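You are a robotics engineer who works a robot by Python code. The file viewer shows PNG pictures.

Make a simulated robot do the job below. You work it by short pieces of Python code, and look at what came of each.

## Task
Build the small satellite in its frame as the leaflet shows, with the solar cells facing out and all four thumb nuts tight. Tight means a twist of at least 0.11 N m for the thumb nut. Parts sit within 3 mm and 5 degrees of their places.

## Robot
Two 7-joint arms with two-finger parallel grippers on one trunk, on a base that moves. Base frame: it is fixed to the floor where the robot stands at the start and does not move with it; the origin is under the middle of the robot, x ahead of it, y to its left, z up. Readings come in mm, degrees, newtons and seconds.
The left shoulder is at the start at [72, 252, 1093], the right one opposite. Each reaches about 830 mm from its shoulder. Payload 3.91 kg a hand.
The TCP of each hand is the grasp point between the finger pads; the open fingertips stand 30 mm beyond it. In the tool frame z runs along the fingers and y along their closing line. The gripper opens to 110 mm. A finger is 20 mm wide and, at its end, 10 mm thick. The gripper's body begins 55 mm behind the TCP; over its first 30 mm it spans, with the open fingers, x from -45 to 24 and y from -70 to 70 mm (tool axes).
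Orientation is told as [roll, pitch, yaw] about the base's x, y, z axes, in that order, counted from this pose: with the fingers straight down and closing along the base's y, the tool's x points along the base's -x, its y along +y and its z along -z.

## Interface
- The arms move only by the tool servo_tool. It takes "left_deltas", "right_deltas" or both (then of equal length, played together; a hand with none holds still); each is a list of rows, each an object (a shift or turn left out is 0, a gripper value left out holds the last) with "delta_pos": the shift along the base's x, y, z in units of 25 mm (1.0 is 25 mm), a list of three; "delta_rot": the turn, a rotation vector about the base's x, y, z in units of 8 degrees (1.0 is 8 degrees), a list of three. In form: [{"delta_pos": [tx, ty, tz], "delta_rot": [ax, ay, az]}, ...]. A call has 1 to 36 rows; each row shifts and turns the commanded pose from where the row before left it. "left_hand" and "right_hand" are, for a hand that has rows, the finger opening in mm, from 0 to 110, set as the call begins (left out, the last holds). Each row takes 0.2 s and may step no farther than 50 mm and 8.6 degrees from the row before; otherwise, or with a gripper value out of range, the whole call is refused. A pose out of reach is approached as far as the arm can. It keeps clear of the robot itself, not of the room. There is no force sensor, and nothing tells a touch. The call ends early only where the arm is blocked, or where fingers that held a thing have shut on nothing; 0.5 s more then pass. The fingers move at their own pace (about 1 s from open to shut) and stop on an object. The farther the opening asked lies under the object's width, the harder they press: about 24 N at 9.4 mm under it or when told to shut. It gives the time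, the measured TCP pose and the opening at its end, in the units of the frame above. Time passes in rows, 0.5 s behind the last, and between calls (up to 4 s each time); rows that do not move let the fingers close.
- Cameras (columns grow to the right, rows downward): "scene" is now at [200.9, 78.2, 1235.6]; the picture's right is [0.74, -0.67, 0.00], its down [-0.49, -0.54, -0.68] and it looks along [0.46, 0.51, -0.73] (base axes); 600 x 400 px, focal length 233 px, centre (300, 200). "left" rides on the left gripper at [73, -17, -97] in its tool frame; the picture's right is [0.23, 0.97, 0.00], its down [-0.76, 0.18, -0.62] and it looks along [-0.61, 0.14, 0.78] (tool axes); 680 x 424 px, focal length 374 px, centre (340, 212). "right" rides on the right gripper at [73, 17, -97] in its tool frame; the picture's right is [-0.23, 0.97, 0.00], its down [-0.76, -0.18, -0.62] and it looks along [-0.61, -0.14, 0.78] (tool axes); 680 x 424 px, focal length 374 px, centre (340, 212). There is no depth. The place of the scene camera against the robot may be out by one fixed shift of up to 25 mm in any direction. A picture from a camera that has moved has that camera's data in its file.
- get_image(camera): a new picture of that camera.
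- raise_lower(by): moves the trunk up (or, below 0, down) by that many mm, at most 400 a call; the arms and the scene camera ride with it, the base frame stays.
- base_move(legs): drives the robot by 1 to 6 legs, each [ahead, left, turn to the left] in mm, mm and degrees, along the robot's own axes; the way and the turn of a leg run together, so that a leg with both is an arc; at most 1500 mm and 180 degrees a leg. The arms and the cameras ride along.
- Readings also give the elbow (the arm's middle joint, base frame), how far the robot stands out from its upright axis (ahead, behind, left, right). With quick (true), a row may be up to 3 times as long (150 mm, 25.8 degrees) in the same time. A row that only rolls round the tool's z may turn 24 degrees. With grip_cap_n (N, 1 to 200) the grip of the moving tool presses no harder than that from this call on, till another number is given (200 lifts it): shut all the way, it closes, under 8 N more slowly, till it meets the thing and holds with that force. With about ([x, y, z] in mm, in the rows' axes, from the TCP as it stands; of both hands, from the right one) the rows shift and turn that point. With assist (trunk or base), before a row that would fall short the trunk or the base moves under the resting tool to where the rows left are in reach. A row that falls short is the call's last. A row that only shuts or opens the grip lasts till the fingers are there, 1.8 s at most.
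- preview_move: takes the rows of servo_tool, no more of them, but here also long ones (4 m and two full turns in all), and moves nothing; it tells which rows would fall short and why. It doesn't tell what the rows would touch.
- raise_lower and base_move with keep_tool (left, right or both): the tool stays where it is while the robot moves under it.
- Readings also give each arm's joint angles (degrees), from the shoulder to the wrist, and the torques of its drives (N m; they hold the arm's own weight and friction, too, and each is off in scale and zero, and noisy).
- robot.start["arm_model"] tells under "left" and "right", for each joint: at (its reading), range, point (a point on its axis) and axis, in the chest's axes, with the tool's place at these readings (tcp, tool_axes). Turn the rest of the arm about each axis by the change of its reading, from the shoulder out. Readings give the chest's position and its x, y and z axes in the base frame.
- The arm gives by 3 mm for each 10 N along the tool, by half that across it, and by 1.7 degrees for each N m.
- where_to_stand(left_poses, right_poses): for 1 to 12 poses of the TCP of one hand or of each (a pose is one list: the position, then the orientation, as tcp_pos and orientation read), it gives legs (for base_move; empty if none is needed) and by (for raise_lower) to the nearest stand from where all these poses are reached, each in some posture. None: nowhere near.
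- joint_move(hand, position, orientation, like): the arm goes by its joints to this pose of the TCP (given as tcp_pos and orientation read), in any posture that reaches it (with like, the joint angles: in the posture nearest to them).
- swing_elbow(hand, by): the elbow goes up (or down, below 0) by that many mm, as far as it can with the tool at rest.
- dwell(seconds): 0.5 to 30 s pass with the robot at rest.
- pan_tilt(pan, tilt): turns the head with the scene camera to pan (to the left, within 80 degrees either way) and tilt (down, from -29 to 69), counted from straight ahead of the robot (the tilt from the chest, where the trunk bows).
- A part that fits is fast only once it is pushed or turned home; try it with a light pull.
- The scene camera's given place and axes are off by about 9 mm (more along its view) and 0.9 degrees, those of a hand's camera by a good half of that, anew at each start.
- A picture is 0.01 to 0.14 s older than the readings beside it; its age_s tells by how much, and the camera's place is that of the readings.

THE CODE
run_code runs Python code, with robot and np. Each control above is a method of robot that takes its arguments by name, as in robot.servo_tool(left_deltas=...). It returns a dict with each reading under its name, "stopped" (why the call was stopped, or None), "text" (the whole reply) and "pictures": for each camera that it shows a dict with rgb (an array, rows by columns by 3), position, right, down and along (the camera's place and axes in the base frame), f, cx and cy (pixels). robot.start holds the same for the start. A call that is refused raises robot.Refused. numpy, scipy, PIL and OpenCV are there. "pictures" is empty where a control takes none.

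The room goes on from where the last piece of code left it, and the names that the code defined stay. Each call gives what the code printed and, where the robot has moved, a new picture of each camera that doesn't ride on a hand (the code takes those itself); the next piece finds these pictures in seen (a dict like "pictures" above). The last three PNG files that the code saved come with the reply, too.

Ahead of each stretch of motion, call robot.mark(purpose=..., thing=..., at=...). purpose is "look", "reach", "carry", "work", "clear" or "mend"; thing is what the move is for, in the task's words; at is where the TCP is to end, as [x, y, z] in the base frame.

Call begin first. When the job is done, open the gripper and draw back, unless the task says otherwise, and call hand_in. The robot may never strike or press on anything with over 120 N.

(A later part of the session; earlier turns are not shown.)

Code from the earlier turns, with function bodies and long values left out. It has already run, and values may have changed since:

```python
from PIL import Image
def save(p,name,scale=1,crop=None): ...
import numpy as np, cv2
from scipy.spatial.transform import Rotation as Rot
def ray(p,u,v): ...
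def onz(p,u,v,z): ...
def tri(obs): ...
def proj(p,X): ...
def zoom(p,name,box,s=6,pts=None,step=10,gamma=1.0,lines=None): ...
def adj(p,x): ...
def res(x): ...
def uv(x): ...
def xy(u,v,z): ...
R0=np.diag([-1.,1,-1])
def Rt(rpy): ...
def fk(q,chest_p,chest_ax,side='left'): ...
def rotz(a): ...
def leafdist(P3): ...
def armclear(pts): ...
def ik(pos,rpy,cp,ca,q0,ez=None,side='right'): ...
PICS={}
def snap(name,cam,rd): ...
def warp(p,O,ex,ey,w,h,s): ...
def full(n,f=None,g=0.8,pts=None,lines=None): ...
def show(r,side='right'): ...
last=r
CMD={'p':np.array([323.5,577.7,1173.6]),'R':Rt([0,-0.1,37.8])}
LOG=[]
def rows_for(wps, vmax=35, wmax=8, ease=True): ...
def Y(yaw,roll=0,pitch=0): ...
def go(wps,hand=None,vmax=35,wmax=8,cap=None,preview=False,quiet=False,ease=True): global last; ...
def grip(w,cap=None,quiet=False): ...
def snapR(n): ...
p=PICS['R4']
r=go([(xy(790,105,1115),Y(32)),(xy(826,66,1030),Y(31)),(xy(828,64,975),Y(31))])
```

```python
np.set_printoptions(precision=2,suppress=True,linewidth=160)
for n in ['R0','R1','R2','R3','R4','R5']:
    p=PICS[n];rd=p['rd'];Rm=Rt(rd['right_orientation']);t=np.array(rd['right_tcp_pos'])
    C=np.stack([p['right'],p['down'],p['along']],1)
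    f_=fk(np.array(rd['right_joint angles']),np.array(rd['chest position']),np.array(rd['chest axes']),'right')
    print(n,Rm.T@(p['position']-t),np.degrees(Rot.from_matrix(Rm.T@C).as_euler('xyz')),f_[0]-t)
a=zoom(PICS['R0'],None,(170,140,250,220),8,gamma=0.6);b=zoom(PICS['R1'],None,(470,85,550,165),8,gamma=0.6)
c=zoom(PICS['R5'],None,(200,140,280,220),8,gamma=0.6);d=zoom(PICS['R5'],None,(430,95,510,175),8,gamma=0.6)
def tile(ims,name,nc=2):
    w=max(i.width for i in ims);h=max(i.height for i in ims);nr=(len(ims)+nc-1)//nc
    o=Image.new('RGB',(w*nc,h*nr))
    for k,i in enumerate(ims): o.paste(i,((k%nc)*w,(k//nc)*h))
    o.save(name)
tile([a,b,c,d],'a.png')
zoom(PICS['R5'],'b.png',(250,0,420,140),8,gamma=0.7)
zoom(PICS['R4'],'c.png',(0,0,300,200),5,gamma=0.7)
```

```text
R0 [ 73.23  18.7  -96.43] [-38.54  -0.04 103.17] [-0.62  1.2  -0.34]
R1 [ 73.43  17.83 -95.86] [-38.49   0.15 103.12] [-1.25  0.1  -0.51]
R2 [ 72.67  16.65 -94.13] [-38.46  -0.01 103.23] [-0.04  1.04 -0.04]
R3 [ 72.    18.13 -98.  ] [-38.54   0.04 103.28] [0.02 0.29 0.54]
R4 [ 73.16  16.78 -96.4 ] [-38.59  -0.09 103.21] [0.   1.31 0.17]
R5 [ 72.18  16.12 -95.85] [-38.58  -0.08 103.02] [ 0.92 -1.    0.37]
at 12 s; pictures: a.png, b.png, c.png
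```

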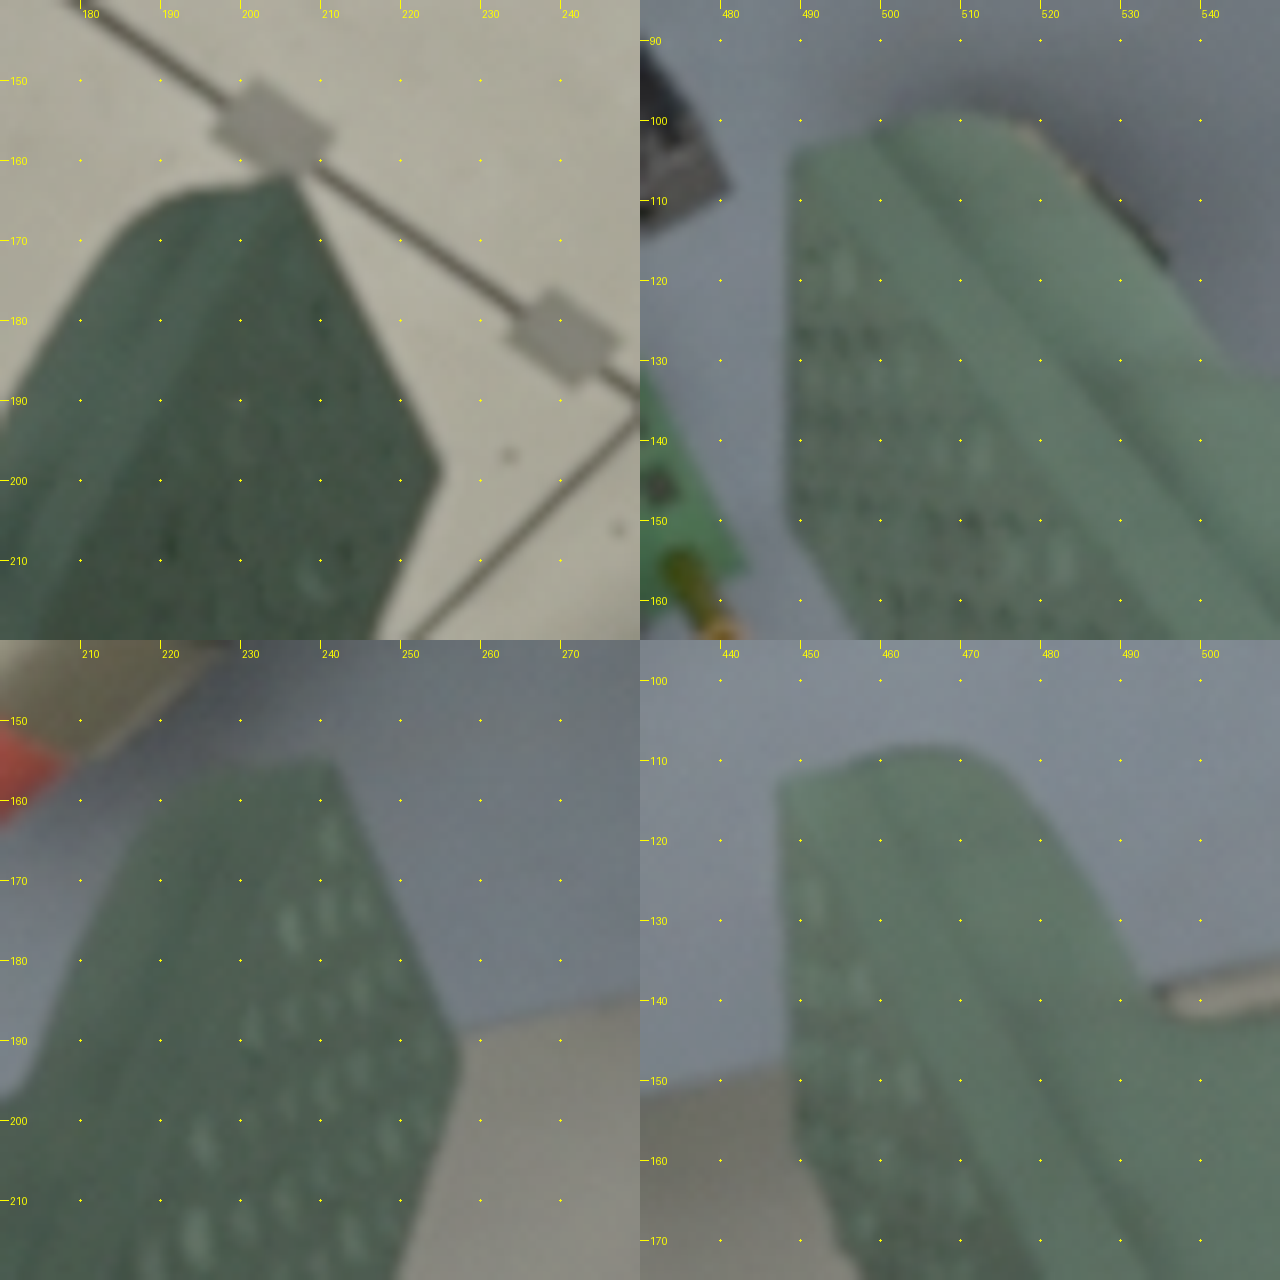

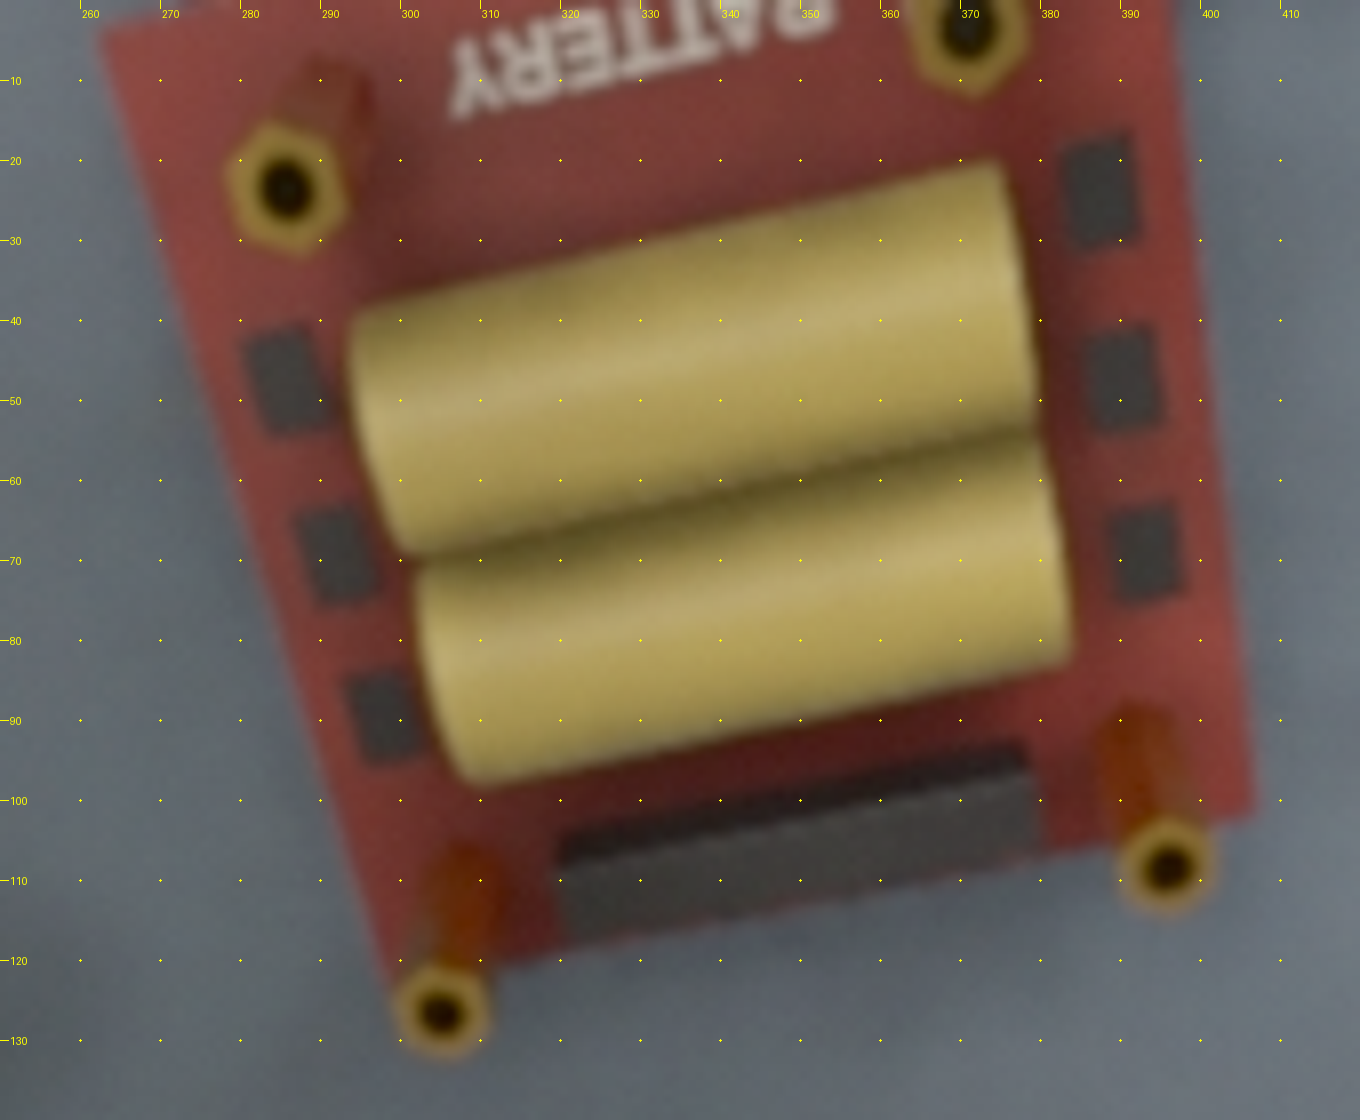

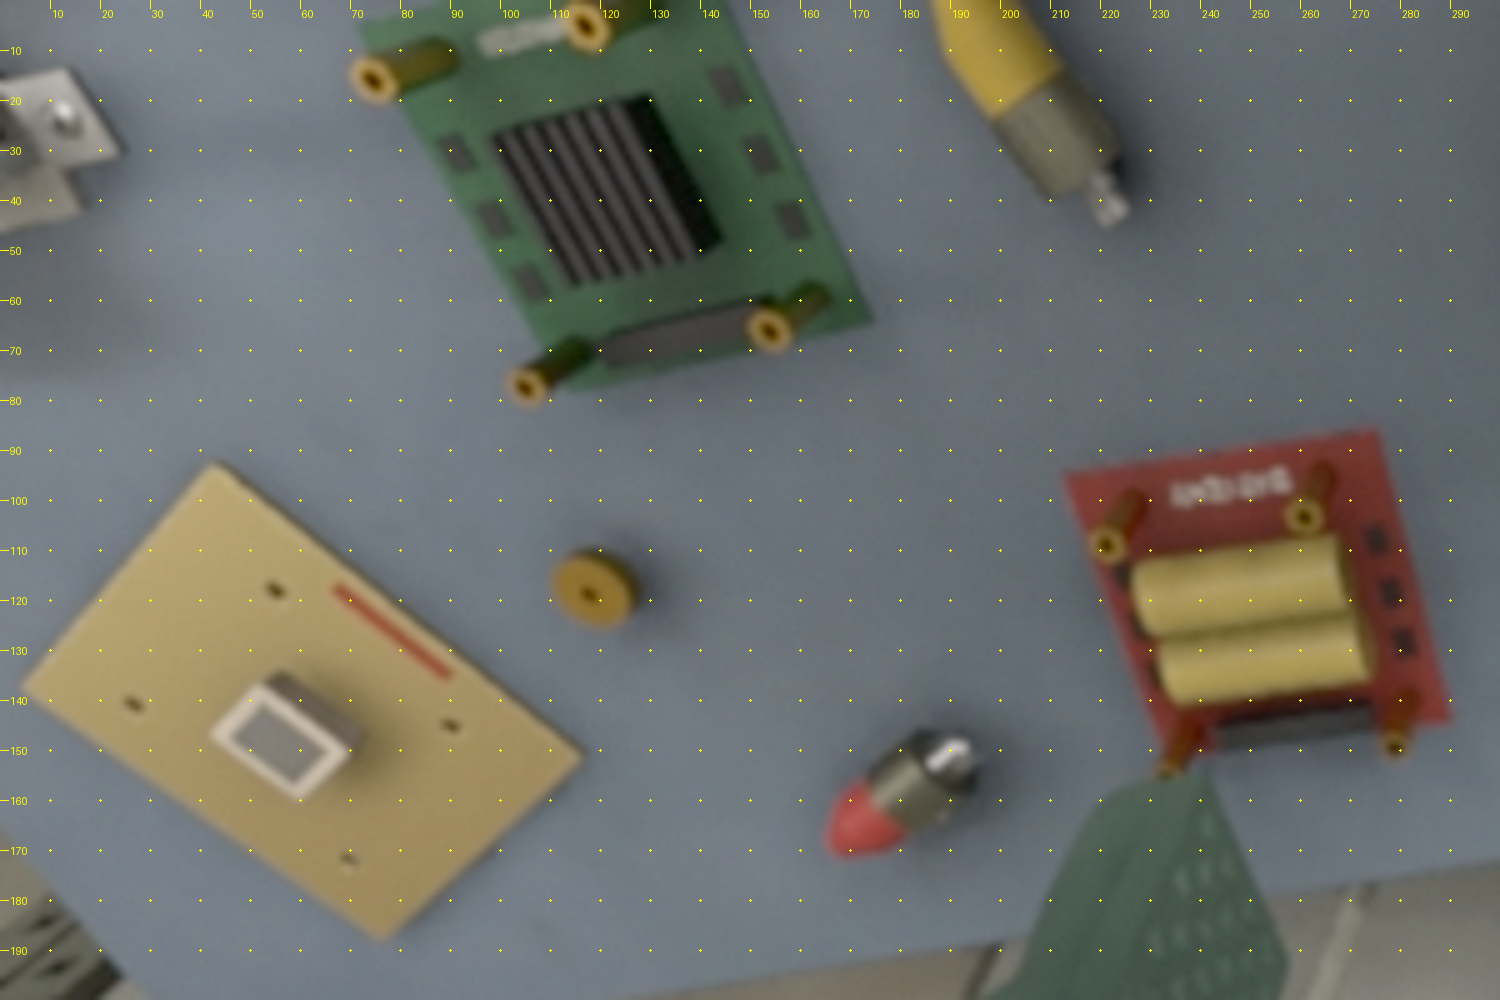

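```python
from scipy.ndimage import map_coordinates, gaussian_filter
from scipy.optimize import minimize
def samp(img,pts):
    pts=np.asarray(pts,float)
    return np.stack([map_coordinates(img[...,c],[pts[...,1]-.5,pts[...,0]-.5],order=1,mode='nearest') for c in range(3)],-1)
def fimg(n):
    p=PICS[n]
    if 'fl' not in p: p['fl']=gaussian_filter(p['rgb'].astype(float),(0.6,0.6,0))
    return p['fl']
def symc(n,u,v,rad):
    img=fimg(n);g=np.arange(-rad,rad+.01,.5);D=np.array([(a,b) for a in g for b in g if a*a+b*b<=rad*rad and b>=0])
    def f(c):
        A=samp(img,c+D);B=samp(img,c-D);return ((A-B)**2).sum()/(np.concatenate([A,B]).var(0).sum()*len(D)+1e-6)
    c0=np.array([u,v],float)
    s=minimize(f,c0,method='Nelder-Mead',options={'initial_simplex':[c0,c0+[.5,0],c0+[0,.5]],'xatol':.01,'fatol':1e-6})
    if np.linalg.norm(s.x-c0)>max(2,rad*.6): print('symc far',n,c0,s.x);return c0
    return s.x
def edgepts(n,a,b,rng_=3,step=1.0):
    img=fimg(n);a=np.array(a,float);b=np.array(b,float);Ln=np.linalg.norm(b-a);t=(b-a)/Ln;nn=np.array([-t[1],t[0]])
    ss=np.arange(0,Ln,step);ds=np.arange(-rng_-1,rng_+1.01,.25)
    G=samp(img,a+ss[:,None,None]*t+ds[None,:,None]*nn)
    g=np.linalg.norm(G[:,4:]-G[:,:-4],axis=-1);dd=ds[2:-2];g=gaussian_filter(g,(0.7,1.5))
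    out=[]
    for i,s_ in enumerate(ss):
        k=np.argmax(g[i])
        if 0<k<len(dd)-1:
            den=g[i,k-1]-2*g[i,k]+g[i,k+1];o=.5*(g[i,k-1]-g[i,k+1])/den if den<0 else 0
            out.append(a+s_*t+(dd[k]+o*.25)*nn)
    return np.array(out)
def fitline(n,a,b,rng_=2.5):
    E=edgepts(n,a,b,rng_);w=np.ones(len(E))
    for _ in range(8):
        c=(E*w[:,None]).sum(0)/w.sum();_,_,vt=np.linalg.svd((E-c)*np.sqrt(w)[:,None]);nn=vt[1];d=(E-c)@nn;w=1/(1+(d/.25)**2)
    return nn,nn@c
def corner(n,c,a,b,skip=3,rng_=2.5):
    c=np.array(c,float);ls=[]
    for e in (a,b):
        e=np.array(e,float);t=(e-c)/np.linalg.norm(e-c);ls.append(fitline(n,c+t*skip,e,rng_))
    x=np.linalg.solve(np.array([l[0] for l in ls]),[l[1] for l in ls])
    if np.linalg.norm(x-c)>2.5: print('corner far',n,c,x)
    return x
# nominal mounts
def mount_nom(names,side):
    Rs=[];ts=[]
    for n in names:
        p=PICS[n];rd=p['rd'];Rm=Rt(rd[side+'_orientation']);Rs.append(Rm.T@np.stack([p['right'],p['down'],p['along']],1))
    return Rot.from_matrix(Rs).mean().as_matrix()
MR={'right':mount_nom(['R0','R1','R2','R3','R4','R5'],'right'),'left':mount_nom(['L0','L1','L2','L3'],'left')}
MT={'right':np.array([72.9,17.1,-96.6]),'left':np.array([72.9,-17.1,-96.6])}
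def toolprior(n):
    p=PICS[n];s=p['cam'];rd=p['rd']
    R1_=Rt(rd[s+'_orientation']);R2_=np.stack([p['right'],p['down'],p['along']],1)@MR[s].T
    Rm=Rot.from_matrix([R1_,R2_]).mean().as_matrix()
    return (np.array(rd[s+'_tcp_pos'])+p['position']-Rm@MT[s])/2,Rm
PAR={};SIG={};PRI={};OBS=[]
def par(k,v,s):
    v=np.atleast_1d(np.array(v,float));PAR[k]=v.copy();PRI[k]=v.copy();SIG[k]=np.ones(len(v))*s
def rv(x): return cv2.Rodrigues(np.radians(np.asarray(x,float)))[0]
def addpic(n,sp=0.6,sr=0.06):
    PICS[n]['prior']=toolprior(n);par('T'+n,np.zeros(6),np.array([sp]*3+[sr]*3))
def toolpose(n,Q=None):
    Q=Q or PAR;t,Rm=PICS[n]['prior'];x=Q['T'+n];return t+x[:3],rv(x[3:])@Rm
def campose(n,Q=None):
    Q=Q or PAR;t,Rm=toolpose(n,Q);s=PICS[n]['cam'];m=Q['M'+s]
    return t+Rm@(MT[s]+m[:3]),Rm@rv(m[3:])@MR[s]
def cam(n):
    p=dict(PICS[n]);c,C=campose(n);p.update(position=c,right=C[:,0],down=C[:,1],along=C[:,2],f=374.5*(1+PAR['f'+p['cam']][0]));return p
for s_ in('right','left'): par('M'+s_,np.zeros(6),np.array([3,3,3,.4,.4,.4]));par('f'+s_,0,0.002)
def rz(a): a=np.radians(a);c,s=np.cos(a),np.sin(a);return np.array([[c,-s,0],[s,c,0],[0,0,1]])
def objpose(o,n,Q=None):
    Q=Q or PAR
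    if o=='world': return np.zeros(3),np.eye(3)
    if o=='tool': return toolpose(n,Q)
    x=Q[o]
    if o.startswith('held'):
        t,Rm=toolpose(n,Q);H=Rm@R0;return t+H@x[:3],H@rv(x[3:])
    return np.array([x[0],x[1],Q['zt'][0]+(x[3] if len(x)>3 else 0)]),rz(x[2])
FEAT={}
SG={'FL':(-1,1),'FR':(-1,-1),'BL':(1,1),'BR':(1,-1)}
par('zt',814,5);par('holes',[-31,24,31,30],[1,.5,1,.5]);par('hs',28,3);par('brd',[40,40,2],[2,2,.3]);par('lidd',[50,2.5],[.5,1]);par('nuth',10,3)
par('plate',[65,24],[.7,3]);par('tab',[83,50,9,3],[1,1,1,1.5]);par('rodh',134,5);par('floorh',29,3);par('posth',124,4);par('fing',[10,30,0],[.5,.3,.3])
def hole(Q,k): h=Q['holes'];return (h[0],h[1]*SG[k][1]) if k[0]=='F' else (h[2],h[3]*SG[k][1])
for k,(a,b) in SG.items():
    FEAT['sp'+k]=lambda Q,k=k:(*hole(Q,k),Q['hs'][0])
    FEAT['lh'+k]=lambda Q,k=k:(*hole(Q,k),Q['lidd'][1])
    FEAT['rod'+k]=lambda Q,k=k:(*hole(Q,k),Q['rodh'][0])
    FEAT['rodb'+k]=lambda Q,k=k:(*hole(Q,k),Q['floorh'][0])
    FEAT['c'+k]=lambda Q,a=a,b=b:(a*Q['brd'][0],b*Q['brd'][1],Q['brd'][2])
    FEAT['lc'+k]=lambda Q,a=a,b=b:(a*Q['lidd'][0],b*Q['lidd'][0],Q['lidd'][1])
    FEAT['pl'+k]=lambda Q,a=a,b=b:(a*Q['plate'][0],b*Q['plate'][0],Q['plate'][1])
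    FEAT['post'+k]=lambda Q,a=a,b=b:(a*Q['lidd'][0],b*Q['lidd'][0],Q['posth'][0])
    for e,sg in(('f',-1),('b',1)): FEAT['tab'+k+e]=lambda Q,a=a,b=b,sg=sg:(a*Q['tab'][1]+sg*Q['tab'][2],b*Q['tab'][0],Q['tab'][3])
FEAT['nut']=lambda Q:(0,0,Q['nuth'][0])
def feat(f,Q):
    if isinstance(f,tuple) and f[0]=='fing': return np.array([f[1]*Q['fing'][0],f[2]*(f[3]/2+Q['fing'][2]),Q['fing'][1]])
    if callable(f): return np.array(f(Q),float)
    if f in FEAT: return np.array(FEAT[f](Q),float)
    return Q[f]
def wpt(o,f,n=None,Q=None):
    Q=Q or PAR;t,Rm=objpose(o,n,Q);return t+Rm@feat(f,Q)
def ob(n,o,f,px,s=0.3):
    global OBS
    OBS=[x for x in OBS if not(x[0]==n and x[1]==o and x[2]==f)]
    OBS.append((n,o,f,np.array(px,float),s))
def obres(Q,sel):
    cams={};ops={};out=np.zeros((len(sel),2))
    for i,(n,o,f,px,s) in enumerate(sel):
        if n not in cams: cams[n]=campose(n,Q)+(374.5*(1+Q['f'+PICS[n]['cam']][0]),)
        if (o,n) not in ops: ops[o,n]=objpose(o,n,Q)
        c,C,F=cams[n];t,Rm=ops[o,n];d=C.T@(t+Rm@feat(f,Q)-c)
        e=np.array([340+F*d[0]/d[2],212+F*d[1]/d[2]])
        out[i]=(e-px)/s if len(px)==2 else ((e@px[:2]-px[2])/s,0)
    return out
class Track(dict):
    def __getitem__(s,k): s.used.add(k);return dict.__getitem__(s,k)
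def solve(it=6,verbose=True):
    global COV,IDX
    keys=list(PAR);IDX={};k0=0
    for k in keys: IDX[k]=slice(k0,k0+len(PAR[k]));k0+=len(PAR[k])
    dep={k:[] for k in keys}
    for i,o in enumerate(OBS):
        Q=Track(PAR);Q.used=set();obres(Q,[o])
        for k in Q.used: dep[k].append(i)
    sig=np.concatenate([SIG[k] for k in keys]);pri=np.concatenate([PRI[k] for k in keys])
    for itn in range(it):
        r0=obres(PAR,OBS);J=np.zeros((len(OBS),2,k0))
        for k in keys:
            if not dep[k]: continue
            sel=[OBS[i] for i in dep[k]]
            for j in range(len(PAR[k])):
                Q=dict(PAR);Q[k]=PAR[k].copy();Q[k][j]+=1e-4
                J[dep[k],:,IDX[k].start+j]=(obres(Q,sel)-r0[dep[k]])/1e-4
        nr=np.linalg.norm(r0,axis=1);w=np.ones(len(nr)) if itn<2 else 1/np.sqrt(1+(nr/2.5)**2)
        Jw=(J*w[:,None,None]).reshape(-1,k0);rw=(r0*w[:,None]).ravel();x=np.concatenate([PAR[k] for k in keys])
        H=Jw.T@Jw+np.diag(1/sig**2);g=Jw.T@rw+(x-pri)/sig**2
        x=x-np.linalg.solve(H,g)
        for k in keys: PAR[k]=x[IDX[k]].copy()
    COV=np.linalg.inv(H);r0=obres(PAR,OBS)
    if verbose:
        print('rms',np.sqrt((r0**2).mean()).round(2),len(OBS))
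        for o,e in zip(OBS,r0):
            if np.linalg.norm(e)>3: print('  out',o[:3],e*o[4])
def pp(*ks):
    for k in ks: print(k,PAR[k],'+-',np.sqrt(np.diag(COV)[IDX[k]]))
for n in ['R0','R1','R2','R3','R4','R5','L0','L1']: addpic(n)
par('red',[657,510,30],20);par('green',[617,353,34],20);par('blue',[527,80,22],20);par('lid',[793,281,-31],20);par('frame',[490,275,33.5],20)
par('nut1',[718,356,0],[20,20,.01])
for n,o,f,u,v,rad in [('R0','green','spBL',657.3,112.3,2.5),('R0','green','spBR',607,145,2),('R0','green','spFL',632,80.5,3),
 ('R0','blue','spFL',390,56.7,3.5),('R0','blue','spFR',353.3,81.5,3.5),('R0','blue','spBL',420.8,98.7,3),('R0','blue','spBR',377,125.7,3),
 ('L0','green','spBL',267,233,2),('L0','green','spBR',230.4,244.3,1.7),('L0','green','spFL',240.4,202.2,2.2),('L0','green','spFR',209.7,212.3,2),('L0','blue','spBL',41.2,147.7,3),('L0','nut1','nut',236.8,264.2,2),
 ('R1','green','spFL',456.3,132.4,3),('R1','green','spFR',421.7,152.2,3),('R1','green','spBL',480.2,164.8,2),('R1','green','spBR',438.7,186.4,2),
 ('R1','blue','spFL',231.5,66,3.5),('R1','blue','spFR',196,82.5,3.5),('R1','blue','spBL',264.4,112.6,3),('R1','blue','spBR',222.5,130.5,3),('R1','nut1','nut',437,212.2,2.2),
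 ('R1','lid','lhFR',383.5,227.3,2),('R1','lid','lhFL',408,237.8,2),('R1','lid','lhBR',360,250.3,2),('R1','lid','lhBL',389.2,262.3,2),
 ('R4','green','spFL',117.2,5.2,3.5),('R4','green','spFR',74.4,15.8,3.5),('R4','green','spBL',153.8,66,3),('R4','green','spBR',105.2,77.2,3),('R4','nut1','nut',117.8,118.8,3),
 ('R4','lid','lhFR',55,118,3),('R4','lid','lhFL',90,145,3),('R4','lid','lhBR',26.6,140.8,3),('R4','lid','lhBL',69.6,171.8,2.5),
 ('R4','red','spFR',221.4,108.8,3),('R4','red','spFL',261,103.3,3),('R4','red','spBL',279,149,2),
 ('R5','red','spFR',285.8,23.6,5.5),('R5','red','spBL',396,108.3,4.5),('R5','red','spBR',305.3,126.6,4.5),('R5','nut1','nut',81.5,67,5),('R5','lid','lhFL',42,126,5),('R5','lid','lhBL',16.5,177,4),
 ('R3','lid','lhFR',38.5,196,2.5),('R3','lid','lhBR',12.5,211,2.5),('R3','lid','lhBL',49.5,235.5,2.5)]:
    ob(n,o,f,symc(n,u,v,rad),0.35 if o=='lid' else 0.2)
ob('R5','red','spFL',(371,3.5),.4)
for n,o,f,c,a,b in [('R5','red','cFR',(262,4),(276,0.7),(280,65)),('R5','red','cBL',(407.3,101.5),(401,45),(381,106.7)),('R4','red','cFR',(212,94.5),(260,88),(222,118)),('R4','red','cFL',(275.8,85.5),(230,92),(286,128)),
 ('R4','green','cBL',(175,64.5),(150,10),(160,68)),('R1','green','cFR',(405,143),(440,122.5),(425,174)),('R1','green','cFL',(459.5,111),(420,134),(478,146)),
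 ('R0','green','cFL',(628,57.5),(603,75),(648,91)),('R0','blue','cFL',(395.5,34.5),(350,66),(420,78)),('R0','blue','cFR',(337.7,74.7),(385,42),(365,115)),
 ('R4','lid','lcBR',(3.8,137),(35,100),(60,177)),('R4','lid','lcBL',(76.3,188.3),(20,148.5),(110,157.5)),('R1','lid','lcBR',(343.7,252.5),(370,220),(372,265)),('R5','lid','lcBL',(33,204.5),(3,188),(80,147)),
 ('R0','frame','tabFRf',(463.5,29.5),(474,20),(471,38.5)),('R0','frame','tabFRb',(472.7,41),(465.5,32),(482,33)),('R0','frame','tabBRf',(510.5,91),(520,83.5),(516.5,99)),
 ('R1','frame','tabFRf',(309,55),(317,49.5),(316.5,65.5)),('R1','frame','tabFRb',(318.3,67.8),(311,58),(326,62.5)),('R1','frame','tabBRf',(355.5,121.3),(364,116.5),(362,130)),('R1','frame','tabBRb',(363.5,132),(357,123.5),(371,127.7)),('R1','frame','tabBLf',(474.5,47),(465,53),(480,58)),('R1','frame','tabBLb',(481,60.5),(476,50),(471,66.5)),
 ('L0','frame','tabFLf',(214.5,52.3),(203,57.2),(221,64.7)),('L0','frame','tabFLb',(222.6,67.7),(216,55),(212,72.2)),('L0','frame','tabBLf',(258.7,132),(249,135.7),(264,142)),('L0','frame','tabBLb',(265,143.8),(260,134.5),(255,147.5)),
 ('L0','frame','plFL',(194,57.3),(110,93.3),(235,128)),('L0','frame','plBL',(253,157.7),(215,93),(238,163)),('R0','frame','plFR',(477.5,16.8),(493,2.5),(520,76)),('R0','frame','plBR',(537.5,99.5),(500,48),(548,92)),('R1','frame','plFR',(316.7,45.8),(365,9),(331,66)),('R1','frame','plBL',(472.3,76.8),(445,18),(464,81.5))]:
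    ob(n,o,f,corner(n,c,a,b,2,1.5),0.45)
for n,f,px in [('R0','rodFR',(581.7,37.5)),('R0','rodBR',(606.3,95.6)),('R1','rodFL',(418.8,53.8)),('R1','rodFR',(369.7,85.5)),('R1','rodBL',(455.5,108.4)),('R1','rodBR',(397.5,140.2)),('L0','rodFR',(94.6,165.2)),('L0','rodBL',(185.1,199.1))]: ob(n,'frame',f,px,.6)
for n,w,sx,sy,px in [('R0',110.3,1,-1,(206.5,161.4)),('R0',110.3,-1,-1,(225.8,198.8)),('R0',110.3,1,1,(488.6,103.6)),('R0',110.3,-1,1,(487.7,150)),('R5',80.1,1,-1,(241.9,154.4)),('R5',80.1,-1,-1,(258.2,192.6)),('R5',80.1,1,1,(446.7,112.4)),('R5',80.1,-1,1,(449,157.5))]:
    ob(n,'tool',('fing',sx,sy,w),px,.4)
solve();pp('Mright','Mleft','fright','zt','holes','hs','brd','lidd','nuth','plate','tab','rodh','fing','red','green','blue','lid','frame','nut1');pp(*['T'+n for n in ['R0','R1','R3','R4','R5','L0']])
```

```text
rms 0.86 97
  out ('R0', 'green', 'spBR') [0.75 0.94]
  out ('R1', 'green', 'spBL') [0.49 0.77]
  out ('R1', 'green', 'spBR') [0.47 1.17]
Mright [ 0.14 -1.9  -4.54  0.28  0.43 -0.45] +- [0.42 0.21 0.7  0.06 0.09 0.06]
Mleft [ 1.39 -1.9   2.99 -0.05 -0.1   0.67] +- [1.25 1.3  1.41 0.13 0.14 0.12]
fright [-0.] +- [0.]
zt [816.66] +- [1.09]
holes [-30.99  24.    30.92  29.98] +- [0.19 0.06 0.19 0.07]
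hs [29.72] +- [0.48]
brd [40.1  39.98  1.85] +- [0.18 0.16 0.29]
lidd [50.54  3.7 ] +- [0.21 0.62]
nuth [13.88] +- [0.62]
plate [64.48 19.93] +- [0.18 0.76]
tab [80.91 50.    8.9   4.11] +- [0.2  0.18 0.15 0.69]
rodh [130.79] +- [0.79]
fing [ 9.62 30.03  0.1 ] +- [0.08 0.3  0.22]
red [655.06 505.86  30.56] +- [0.76 0.52 0.11]
green [610.71 349.15  34.09] +- [0.71 0.5  0.11]
blue [523.42  76.86  21.95] +- [0.72 0.55 0.13]
lid [785.44 276.15 -30.95] +- [1.01 0.64 0.16]
frame [487.37 272.82  32.98] +- [0.6  0.44 0.11]
nut1 [710.65 350.17   0.  ] +- [0.82 0.57 0.01]
TR0 [ 0.38 -0.08 -0.44 -0.03 -0.02 -0.01] +- [0.46 0.5  0.48 0.05 0.05 0.05]
TR1 [-0.45  0.17  0.3   0.01  0.04 -0.  ] +- [0.41 0.42 0.43 0.05 0.05 0.05]
TR3 [ 0.05 -0.06  0.11 -0.01 -0.01 -0.01] +- [0.55 0.52 0.55 0.05 0.05 0.05]
TR4 [-0.22  0.22  0.18  0.02  0.01 -0.  ] +- [0.42 0.45 0.48 0.05 0.05 0.04]
TR5 [ 0.32 -0.16 -0.07 -0.01 -0.    0.03] +- [0.48 0.43 0.44 0.05 0.06 0.05]
TL0 [-0.06 -0.08 -0.12  0.   -0.   -0.01] +- [0.59 0.59 0.59 0.06 0.06 0.06]
at 12 s; pictures: none, as the robot has not moved
```

```python
par('holes',[-31,24,31,30],.03);par('brd',[40,40,1.8],[.05,.05,.3])
ob('R0','green','spBR',(607,145),.4);ob('R1','green','spBL',(480.2,164.8),.4);ob('R1','green','spBR',(438.7,186.4),.4)
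solve(3)
def loc(o,X,n=None):
    t,Rm=objpose(o,n);return Rm.T@(np.array(X)-t)
def onobj(n,o,u,v,h):
    t,Rm=objpose(o,n);c,d=ray(cam(n),u,v);c=Rm.T@(c-t);d=Rm.T@d;return c+d*(h-c[2])/d[2]
def trio(o,l):
    x,e=tri([(cam(n),u,v) for n,u,v in l]);return loc(o,x),e
for px in [(294,39),(375,19.5),(384,82),(308,98.7)]: print('bat',onobj('R5','red',*px,11))
for px in [(226,113),(267.5,106.8),(275,135.5),(235,141.5)]: print('bat',onobj('R4','red',*px,11))
print('hdr',trio('red',[('R5',319,108.5),('R4',242,147)]),trio('red',[('R5',380,106.7),('R4',276,146)]))
print('can',trio('blue',[('R0',392.7,67.5),('L0',14.8,108.7)]),trio('blue',[('R0',404.7,87.6),('L0',30.5,130.7)]),onobj('R0','blue',363,87.3,17),onobj('R0','blue',376,106,17))
print('sink',trio('green',[('R4',98,27),('R1',430.5,150),('L0',224,213.5)]),trio('green',[('R4',139.5,52),('L0',252.5,222)]))
print('lidbox',trio('lid',[('R4',41.6,146.5),('R1',375,251)]),trio('lid',[('R4',70.6,150),('R1',396.6,247.7)]))
print('posts',trio('frame',[('L0',63,150.5),('R0',535,42)]),trio('frame',[('R1',481.7,108.5),('L0',216.8,202.5)]),trio('frame',[('R1',389.5,160),('R0',587,119.7)]))
print('rodbase',trio('frame',[('L0',142,116),('R1',364.5,52)]),trio('frame',[('L0',213.6,147),('R0',610,17.5)]))
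for l in [[('R0',422.3,188),('L0',6.8,232.5),('R1',250.5,199)],[('R0',441.3,206),('R1',271,218.7)],[('R0',452.5,216.7),('R1',282.5,230.8)],[('R0',469.5,232.5),('R1',300.7,248.5)]]:
    x,e=tri([(cam(n),u,v) for n,u,v in l]);print('panel',uv(x),e)
```

```text
rms 0.5 97
bat [-18.53 -25.04  11.  ]
bat [-18.87  25.43  11.  ]
bat [19.32 25.46 11.  ]
bat [ 19.85 -26.55  11.  ]
bat [-18.45 -27.49  11.  ]
bat [-18.85  25.51  11.  ]
bat [19.94 24.89 11.  ]
bat [ 20.84 -28.88  11.  ]
hdr (array([ 25.69, -19.62,  18.47]), array([0.51, 0.51])) (array([38.48, 20.46,  3.98]), array([0.11, 0.11]))
can (array([-14.55,  19.8 ,  15.69]), array([0.07, 0.07])) (array([13.14, 20.03, 16.88]), array([0.24, 0.24])) [-15.02 -20.55  17.  ] [ 13.52 -19.87  17.  ]
sink (array([-16.29, -15.27,  15.47]), array([0.5 , 2.28, 1.84])) (array([17.01, 11.41, 11.27]), array([0.46, 0.46]))
lidbox (array([ 11.75, -12.72,  14.78]), array([0.05, 0.05])) (array([-13.12,  12.98,  15.01]), array([0.78, 0.78]))
posts (array([-49.83, -50.45, 119.93]), array([0.28, 0.28])) (array([ 50.61,  50.36, 120.43]), array([0.49, 0.49])) (array([ 51.55, -49.64, 118.44]), array([0.42, 0.42]))
rodbase (array([-30.98, -23.96,  26.24]), array([0.11, 0.11])) (array([31.56, 30.28, 26.4 ]), array([0.37, 0.37]))
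panel [ 571.57 -256.17  915.88] [0.26 0.1  0.19]
panel [ 608.77 -256.64  915.36] [0.05 0.05]
panel [ 631.23 -256.72  916.63] [0.1 0.1]
panel [ 669.07 -257.33  915.71] [0.27 0.27]
at 12 s; pictures: none, as the robot has not moved
```

```python
OFF={'p':np.zeros(3),'R':np.eye(3)}
def setoff(n):
    t,Rm=toolpose(n);cp_,cR=PICS[n]['cmd'];OFF['p']=t-cp_;OFF['R']=Rm@cR.T
    print('off',OFF['p'],np.degrees(Rot.from_matrix(OFF['R']).as_rotvec()))
def W(p,Rm): return (np.array(p,float)-OFF['p'],OFF['R'].T@Rm)
def at(o,u,v,h,dyaw=0):
    t,Rm=objpose(o,None);return W(t+Rm@np.array([u,v,h]),rz(dyaw)@Rm@R0)
def predict(n,o,f): return proj(cam(n),wpt(o,f,n))
def pxmm(n,o,f): p=cam(n);return 374.5/((wpt(o,f,n)-p['position'])@p['along'])
def auto(n,items,shift=(0,0)):
    pts=[]
    for o,f in items:
        g=predict(n,o,f)+shift;rad=pxmm(n,o,f)*(3.1 if f.startswith('sp') else 3.6)
        if not(rad<g[0]<680-rad and rad<g[1]<424-rad): continue
        img=fimg(n).sum(-1);k=gaussian_filter(img,rad*.9)-gaussian_filter(img,rad*.3)
        x0,y0=int(g[0]),int(g[1]);w=int(max(2,rad*.7));xs,ys=max(0,x0-w),max(0,y0-w);sub=k[ys:y0+w+1,xs:x0+w+1];j,i=np.unravel_index(sub.argmax(),sub.shape)
        c=symc(n,xs+i+.5,ys+j+.5,rad);ob(n,o,f,c,.35 if f.startswith('lh') else .2);pts.append(c)
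    return pts
SP=lambda o:[(o,'sp'+k) for k in SG]
setoff('R5')
r=go([at('red',0,0,72)],hand=64,vmax=30)
snapR('R6');addpic('R6');pts=auto('R6',SP('red'));solve(3);pp('red','zt','hs','Mright');setoff('R6');full('R6',pts=pts)
```

```text
off [-0.38  1.56 -1.34] [-0.07 -0.17  0.11]
t 13.6 stopped None tcp [655.5, 505.6, 889.8] uv [825.46  62.7  889.8 ] ori [0.1, 0.3, 30.6] w 63.7
  q [123.9, 25.8, -99.7, 62.6, -83.1, 84.4, -136.7] tq [20.21, -1.02, 9.51, -1.7, -0.12, 0.04, 0.05] elbow uv [ 572.27 -114.01 1106.2 ] chest [56.0, 310.9, 1103.3]
  extra {"right joints allow a turn about the tool's z of": [310.0, -30.0]}
  meas-cmd [ 0.    1.29 -0.14] rot [-0.13, 0.14, 0.15]
rms 0.5 101
red [654.94 505.63  30.6 ] +- [0.5  0.37 0.08]
zt [816.8] +- [0.89]
hs [29.65] +- [0.42]
Mright [ 0.03 -1.84 -4.5   0.3   0.46 -0.43] +- [0.4  0.2  0.69 0.05 0.07 0.06]
off [-0.3   1.51 -0.55] [-0.14  0.14  0.15]
at 14 s; pictures: scene, R6.png
```

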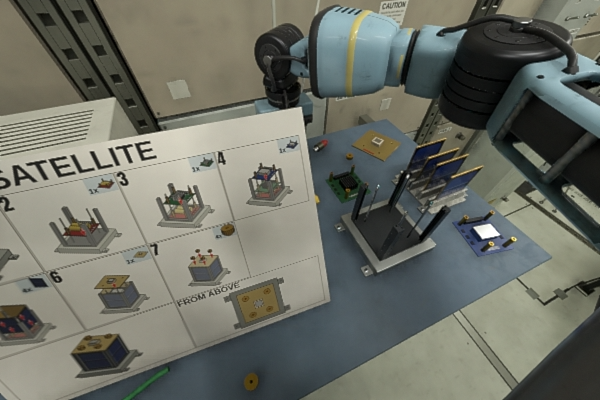

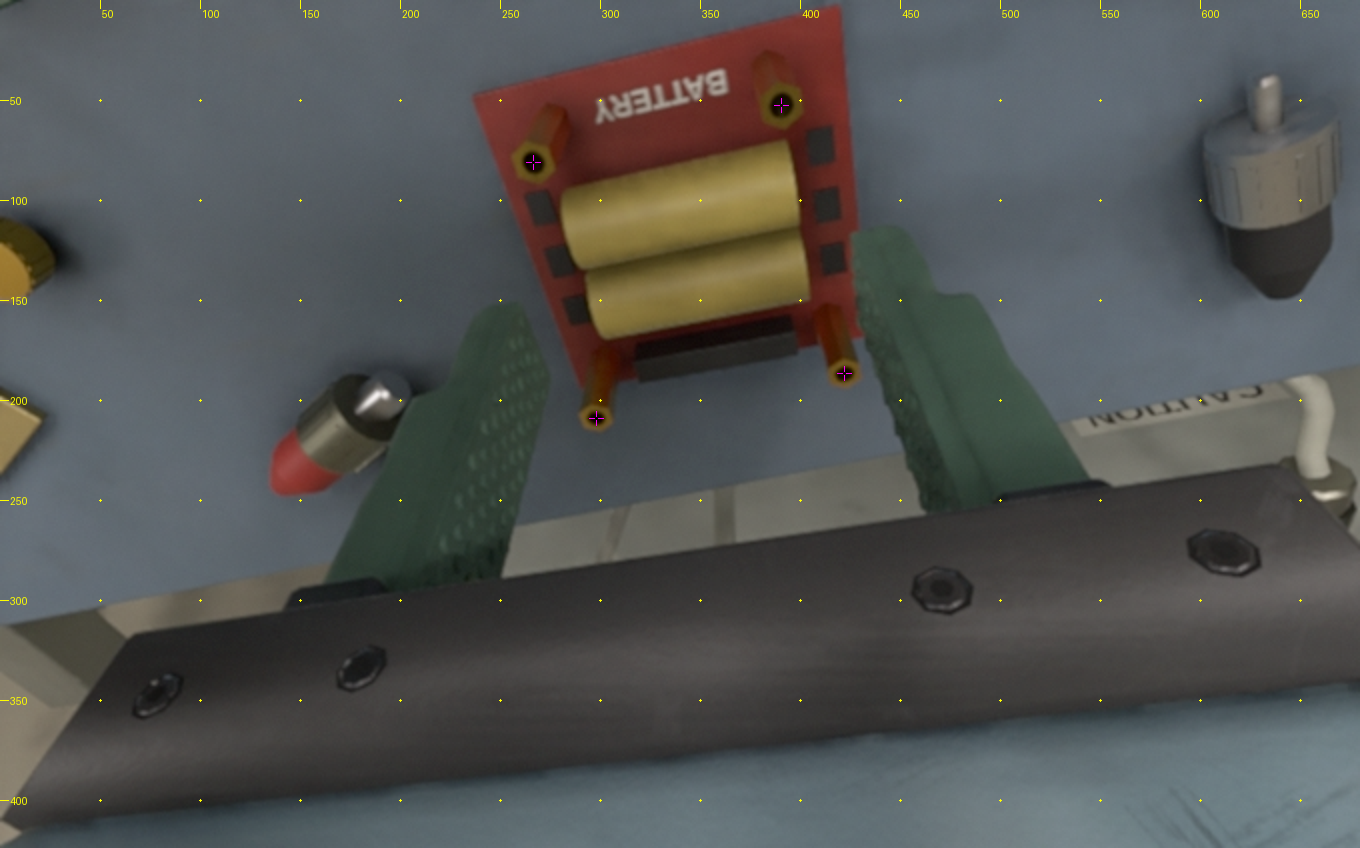

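```python
OFF['R']=rv([-0.1,0,0.13])
r=go([at('red',0,0,39)],vmax=20)
snapR('R7');addpic('R7');pts=auto('R7',SP('red')[:2])
r=grip(36)
snapR('R8');full('R7',pts=pts);full('R8')
```

```text
t 14.5 stopped None tcp [653.7, 504.7, 856.5] uv [823.46  62.94 856.5 ] ori [0.0, 0.3, 30.6] w 63.7
  q [120.8, 25.6, -100.3, 62.4, -84.6, 81.5, -136.6] tq [20.14, -0.07, 9.36, -1.22, -0.06, 0.02, 0.08] elbow uv [ 575.06 -111.77 1088.5 ] chest [55.9, 310.9, 1103.3]
  extra {"right joints allow a turn about the tool's z of": [310.0, -30.0]}
  meas-cmd [-1.55  0.57  0.16] rot [-0.25, 0.26, 0.13]
t 15.3 stopped None tcp [653.8, 504.7, 856.4] uv [823.54  62.88 856.4 ] ori [0.0, 0.3, 30.6] w 49.7
  q [120.8, 25.6, -100.3, 62.4, -84.7, 81.5, -136.6] tq [20.32, -0.53, 9.61, -1.31, 0.04, 0.07, 0.06] elbow uv [ 575.06 -111.77 1088.5 ] chest [56.0, 310.9, 1103.3]
  extra {"right joints allow a turn about the tool's z of": [310.0, -30.0]}
  meas-cmd [-1.45  0.57  0.06] rot [-0.25, 0.26, 0.13]
at 15 s; pictures: scene, R7.png, R8.png
```

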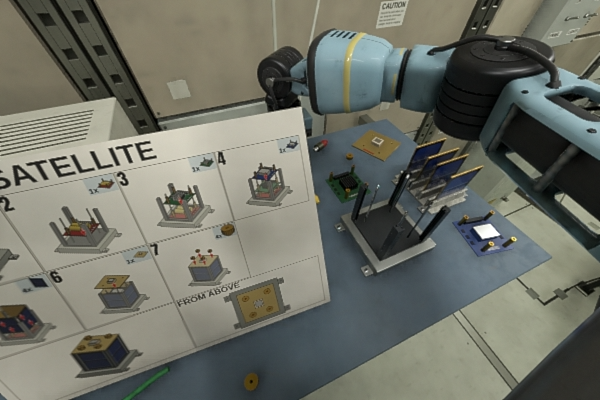

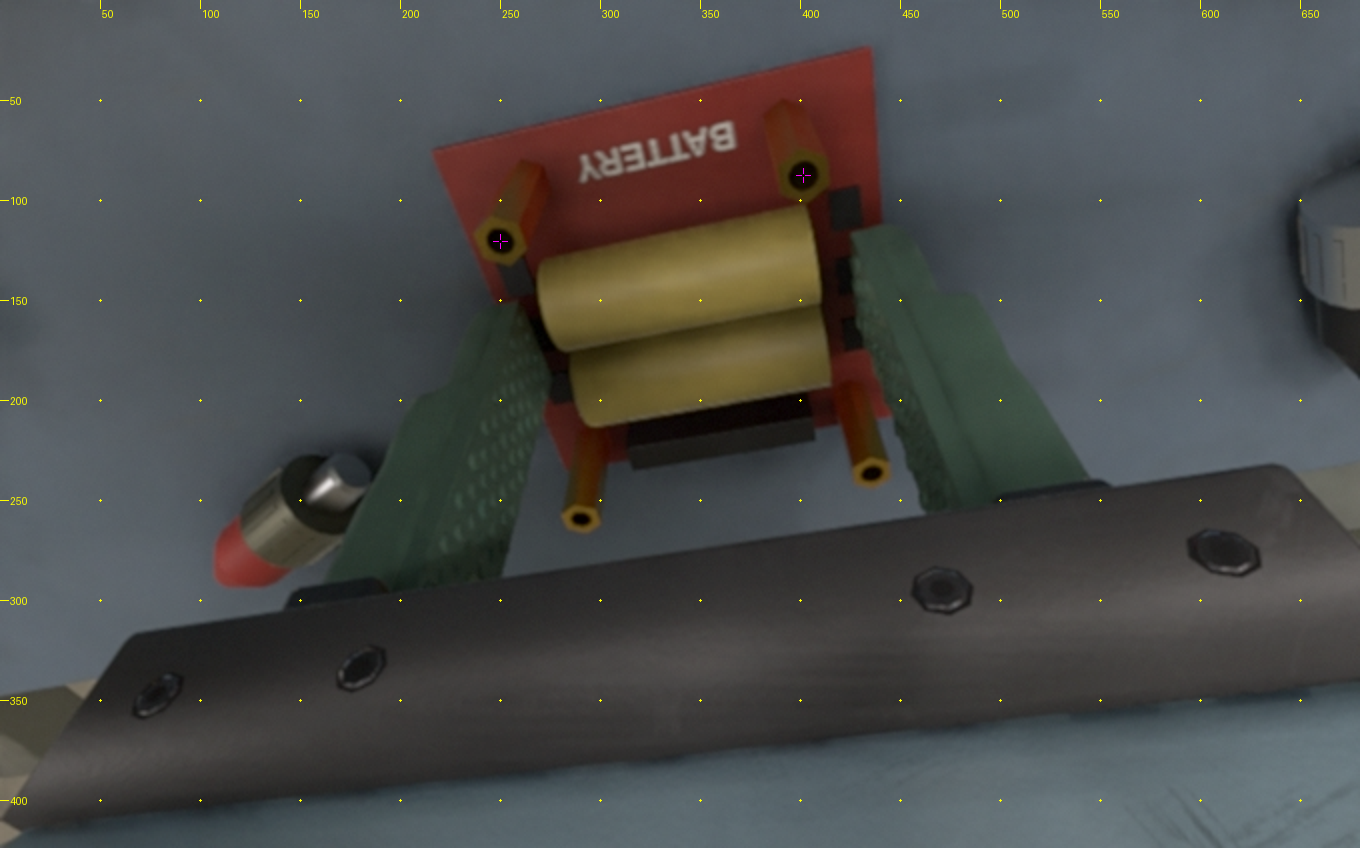

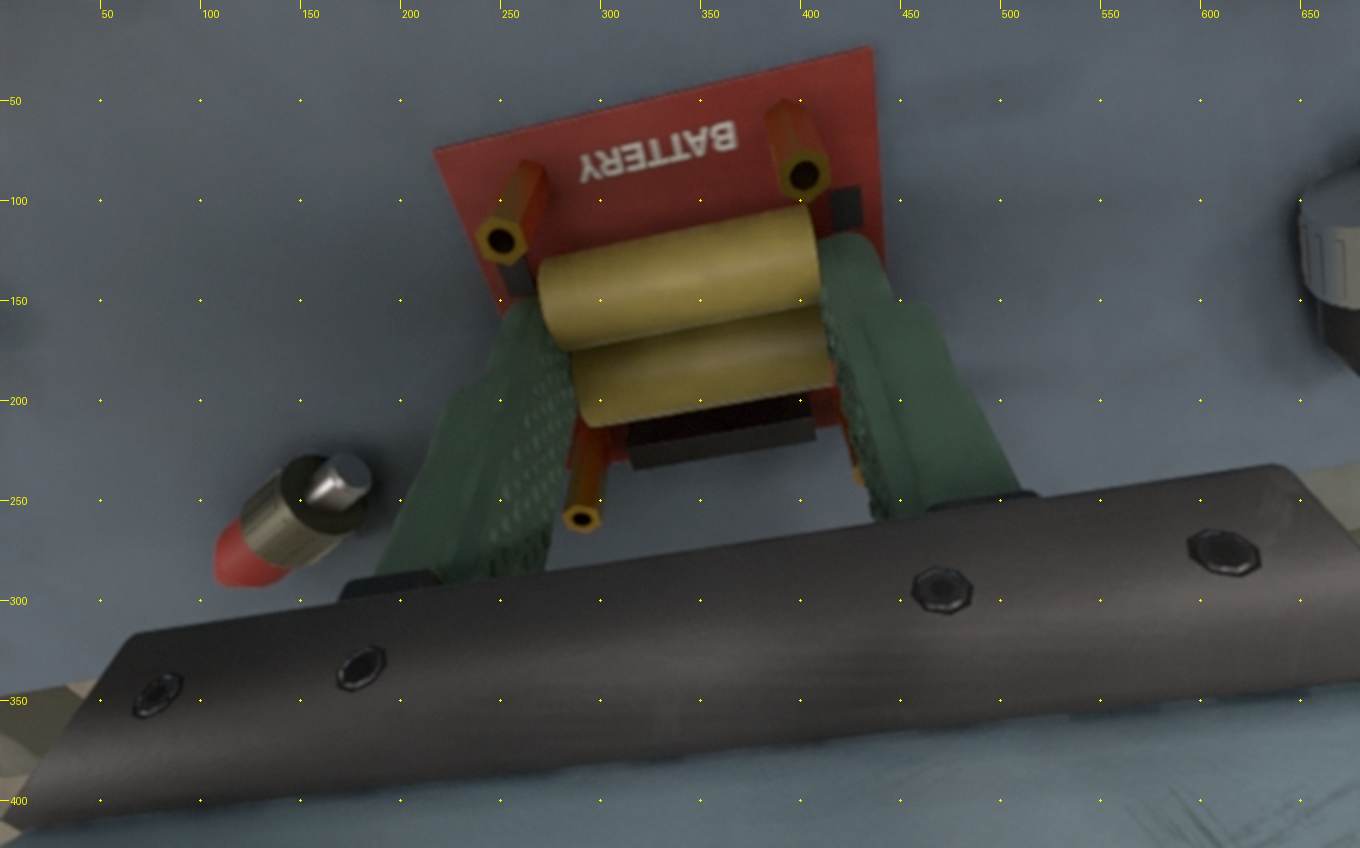

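```python
pts=auto('R7',SP('red'))
for n,o,f,c,a,b in [('R7','red','cFR',(216,74.5),(300,54.5),(235,122)),('R7','red','cFL',(435,22.5),(340,45),(439,100)),('R6','red','cFR',(236,47),(320,26.5),(272,140)),('R6','red','cFL',(420,2),(330,24),(427,100))]:
    ob(n,o,f,corner(n,c,a,b,3,2),0.4)
solve(3);pp('red','zt','hs','brd','Mright');setoff('R7')
zt=PAR['zt'][0]
robot.mark(purpose='carry',thing='red board',at=list(wpt('frame',lambda Q:(0,0,78))))
r=go([(xy(822,60,930),Y(31)),(xy(745,-20,1020),Y(32)),(xy(640,-40,1048),Y(33)),at('frame',0,0,131+39+60)])
snapR('R9');addpic('R9');full('R9',pts=[predict('R9','frame','rodFL'),predict('R9','frame','rodFR')])
zoom(PICS['R9'],'a.png',(240,0,420,80),8,gamma=.7)
```

```text
rms 0.49 109
red [654.97 505.37  30.57] +- [0.45 0.32 0.07]
zt [816.81] +- [0.82]
hs [29.61] +- [0.35]
brd [40.02 40.01  1.67] +- [0.04 0.04 0.28]
Mright [ 0.02 -1.78 -4.48  0.31  0.46 -0.41] +- [0.38 0.18 0.68 0.05 0.06 0.05]
off [-1.15  1.08 -0.33] [-0.22  0.24  0.15]
t 18.4 stopped None tcp [488.0, 271.0, 1046.2] uv [ 556.66  -41.42 1046.2 ] ori [0.2, -0.2, 32.7] w 49.7
  q [148.8, 67.6, -93.0, 128.0, -67.0, 101.2, -112.5] tq [10.54, -4.33, 9.01, -3.77, 0.08, 0.17, 0.04] elbow uv [ 412.52 -307.11 1167.6 ] chest [56.1, 311.0, 1102.9]
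  extra {"right joints allow a turn about the tool's z of": [280.0, -60.0]}
  meas-cmd [-0.44 -0.35 -0.94] rot [0.06, 0.18, -0.1]
at 18 s; pictures: scene, R9.png, a.png
```

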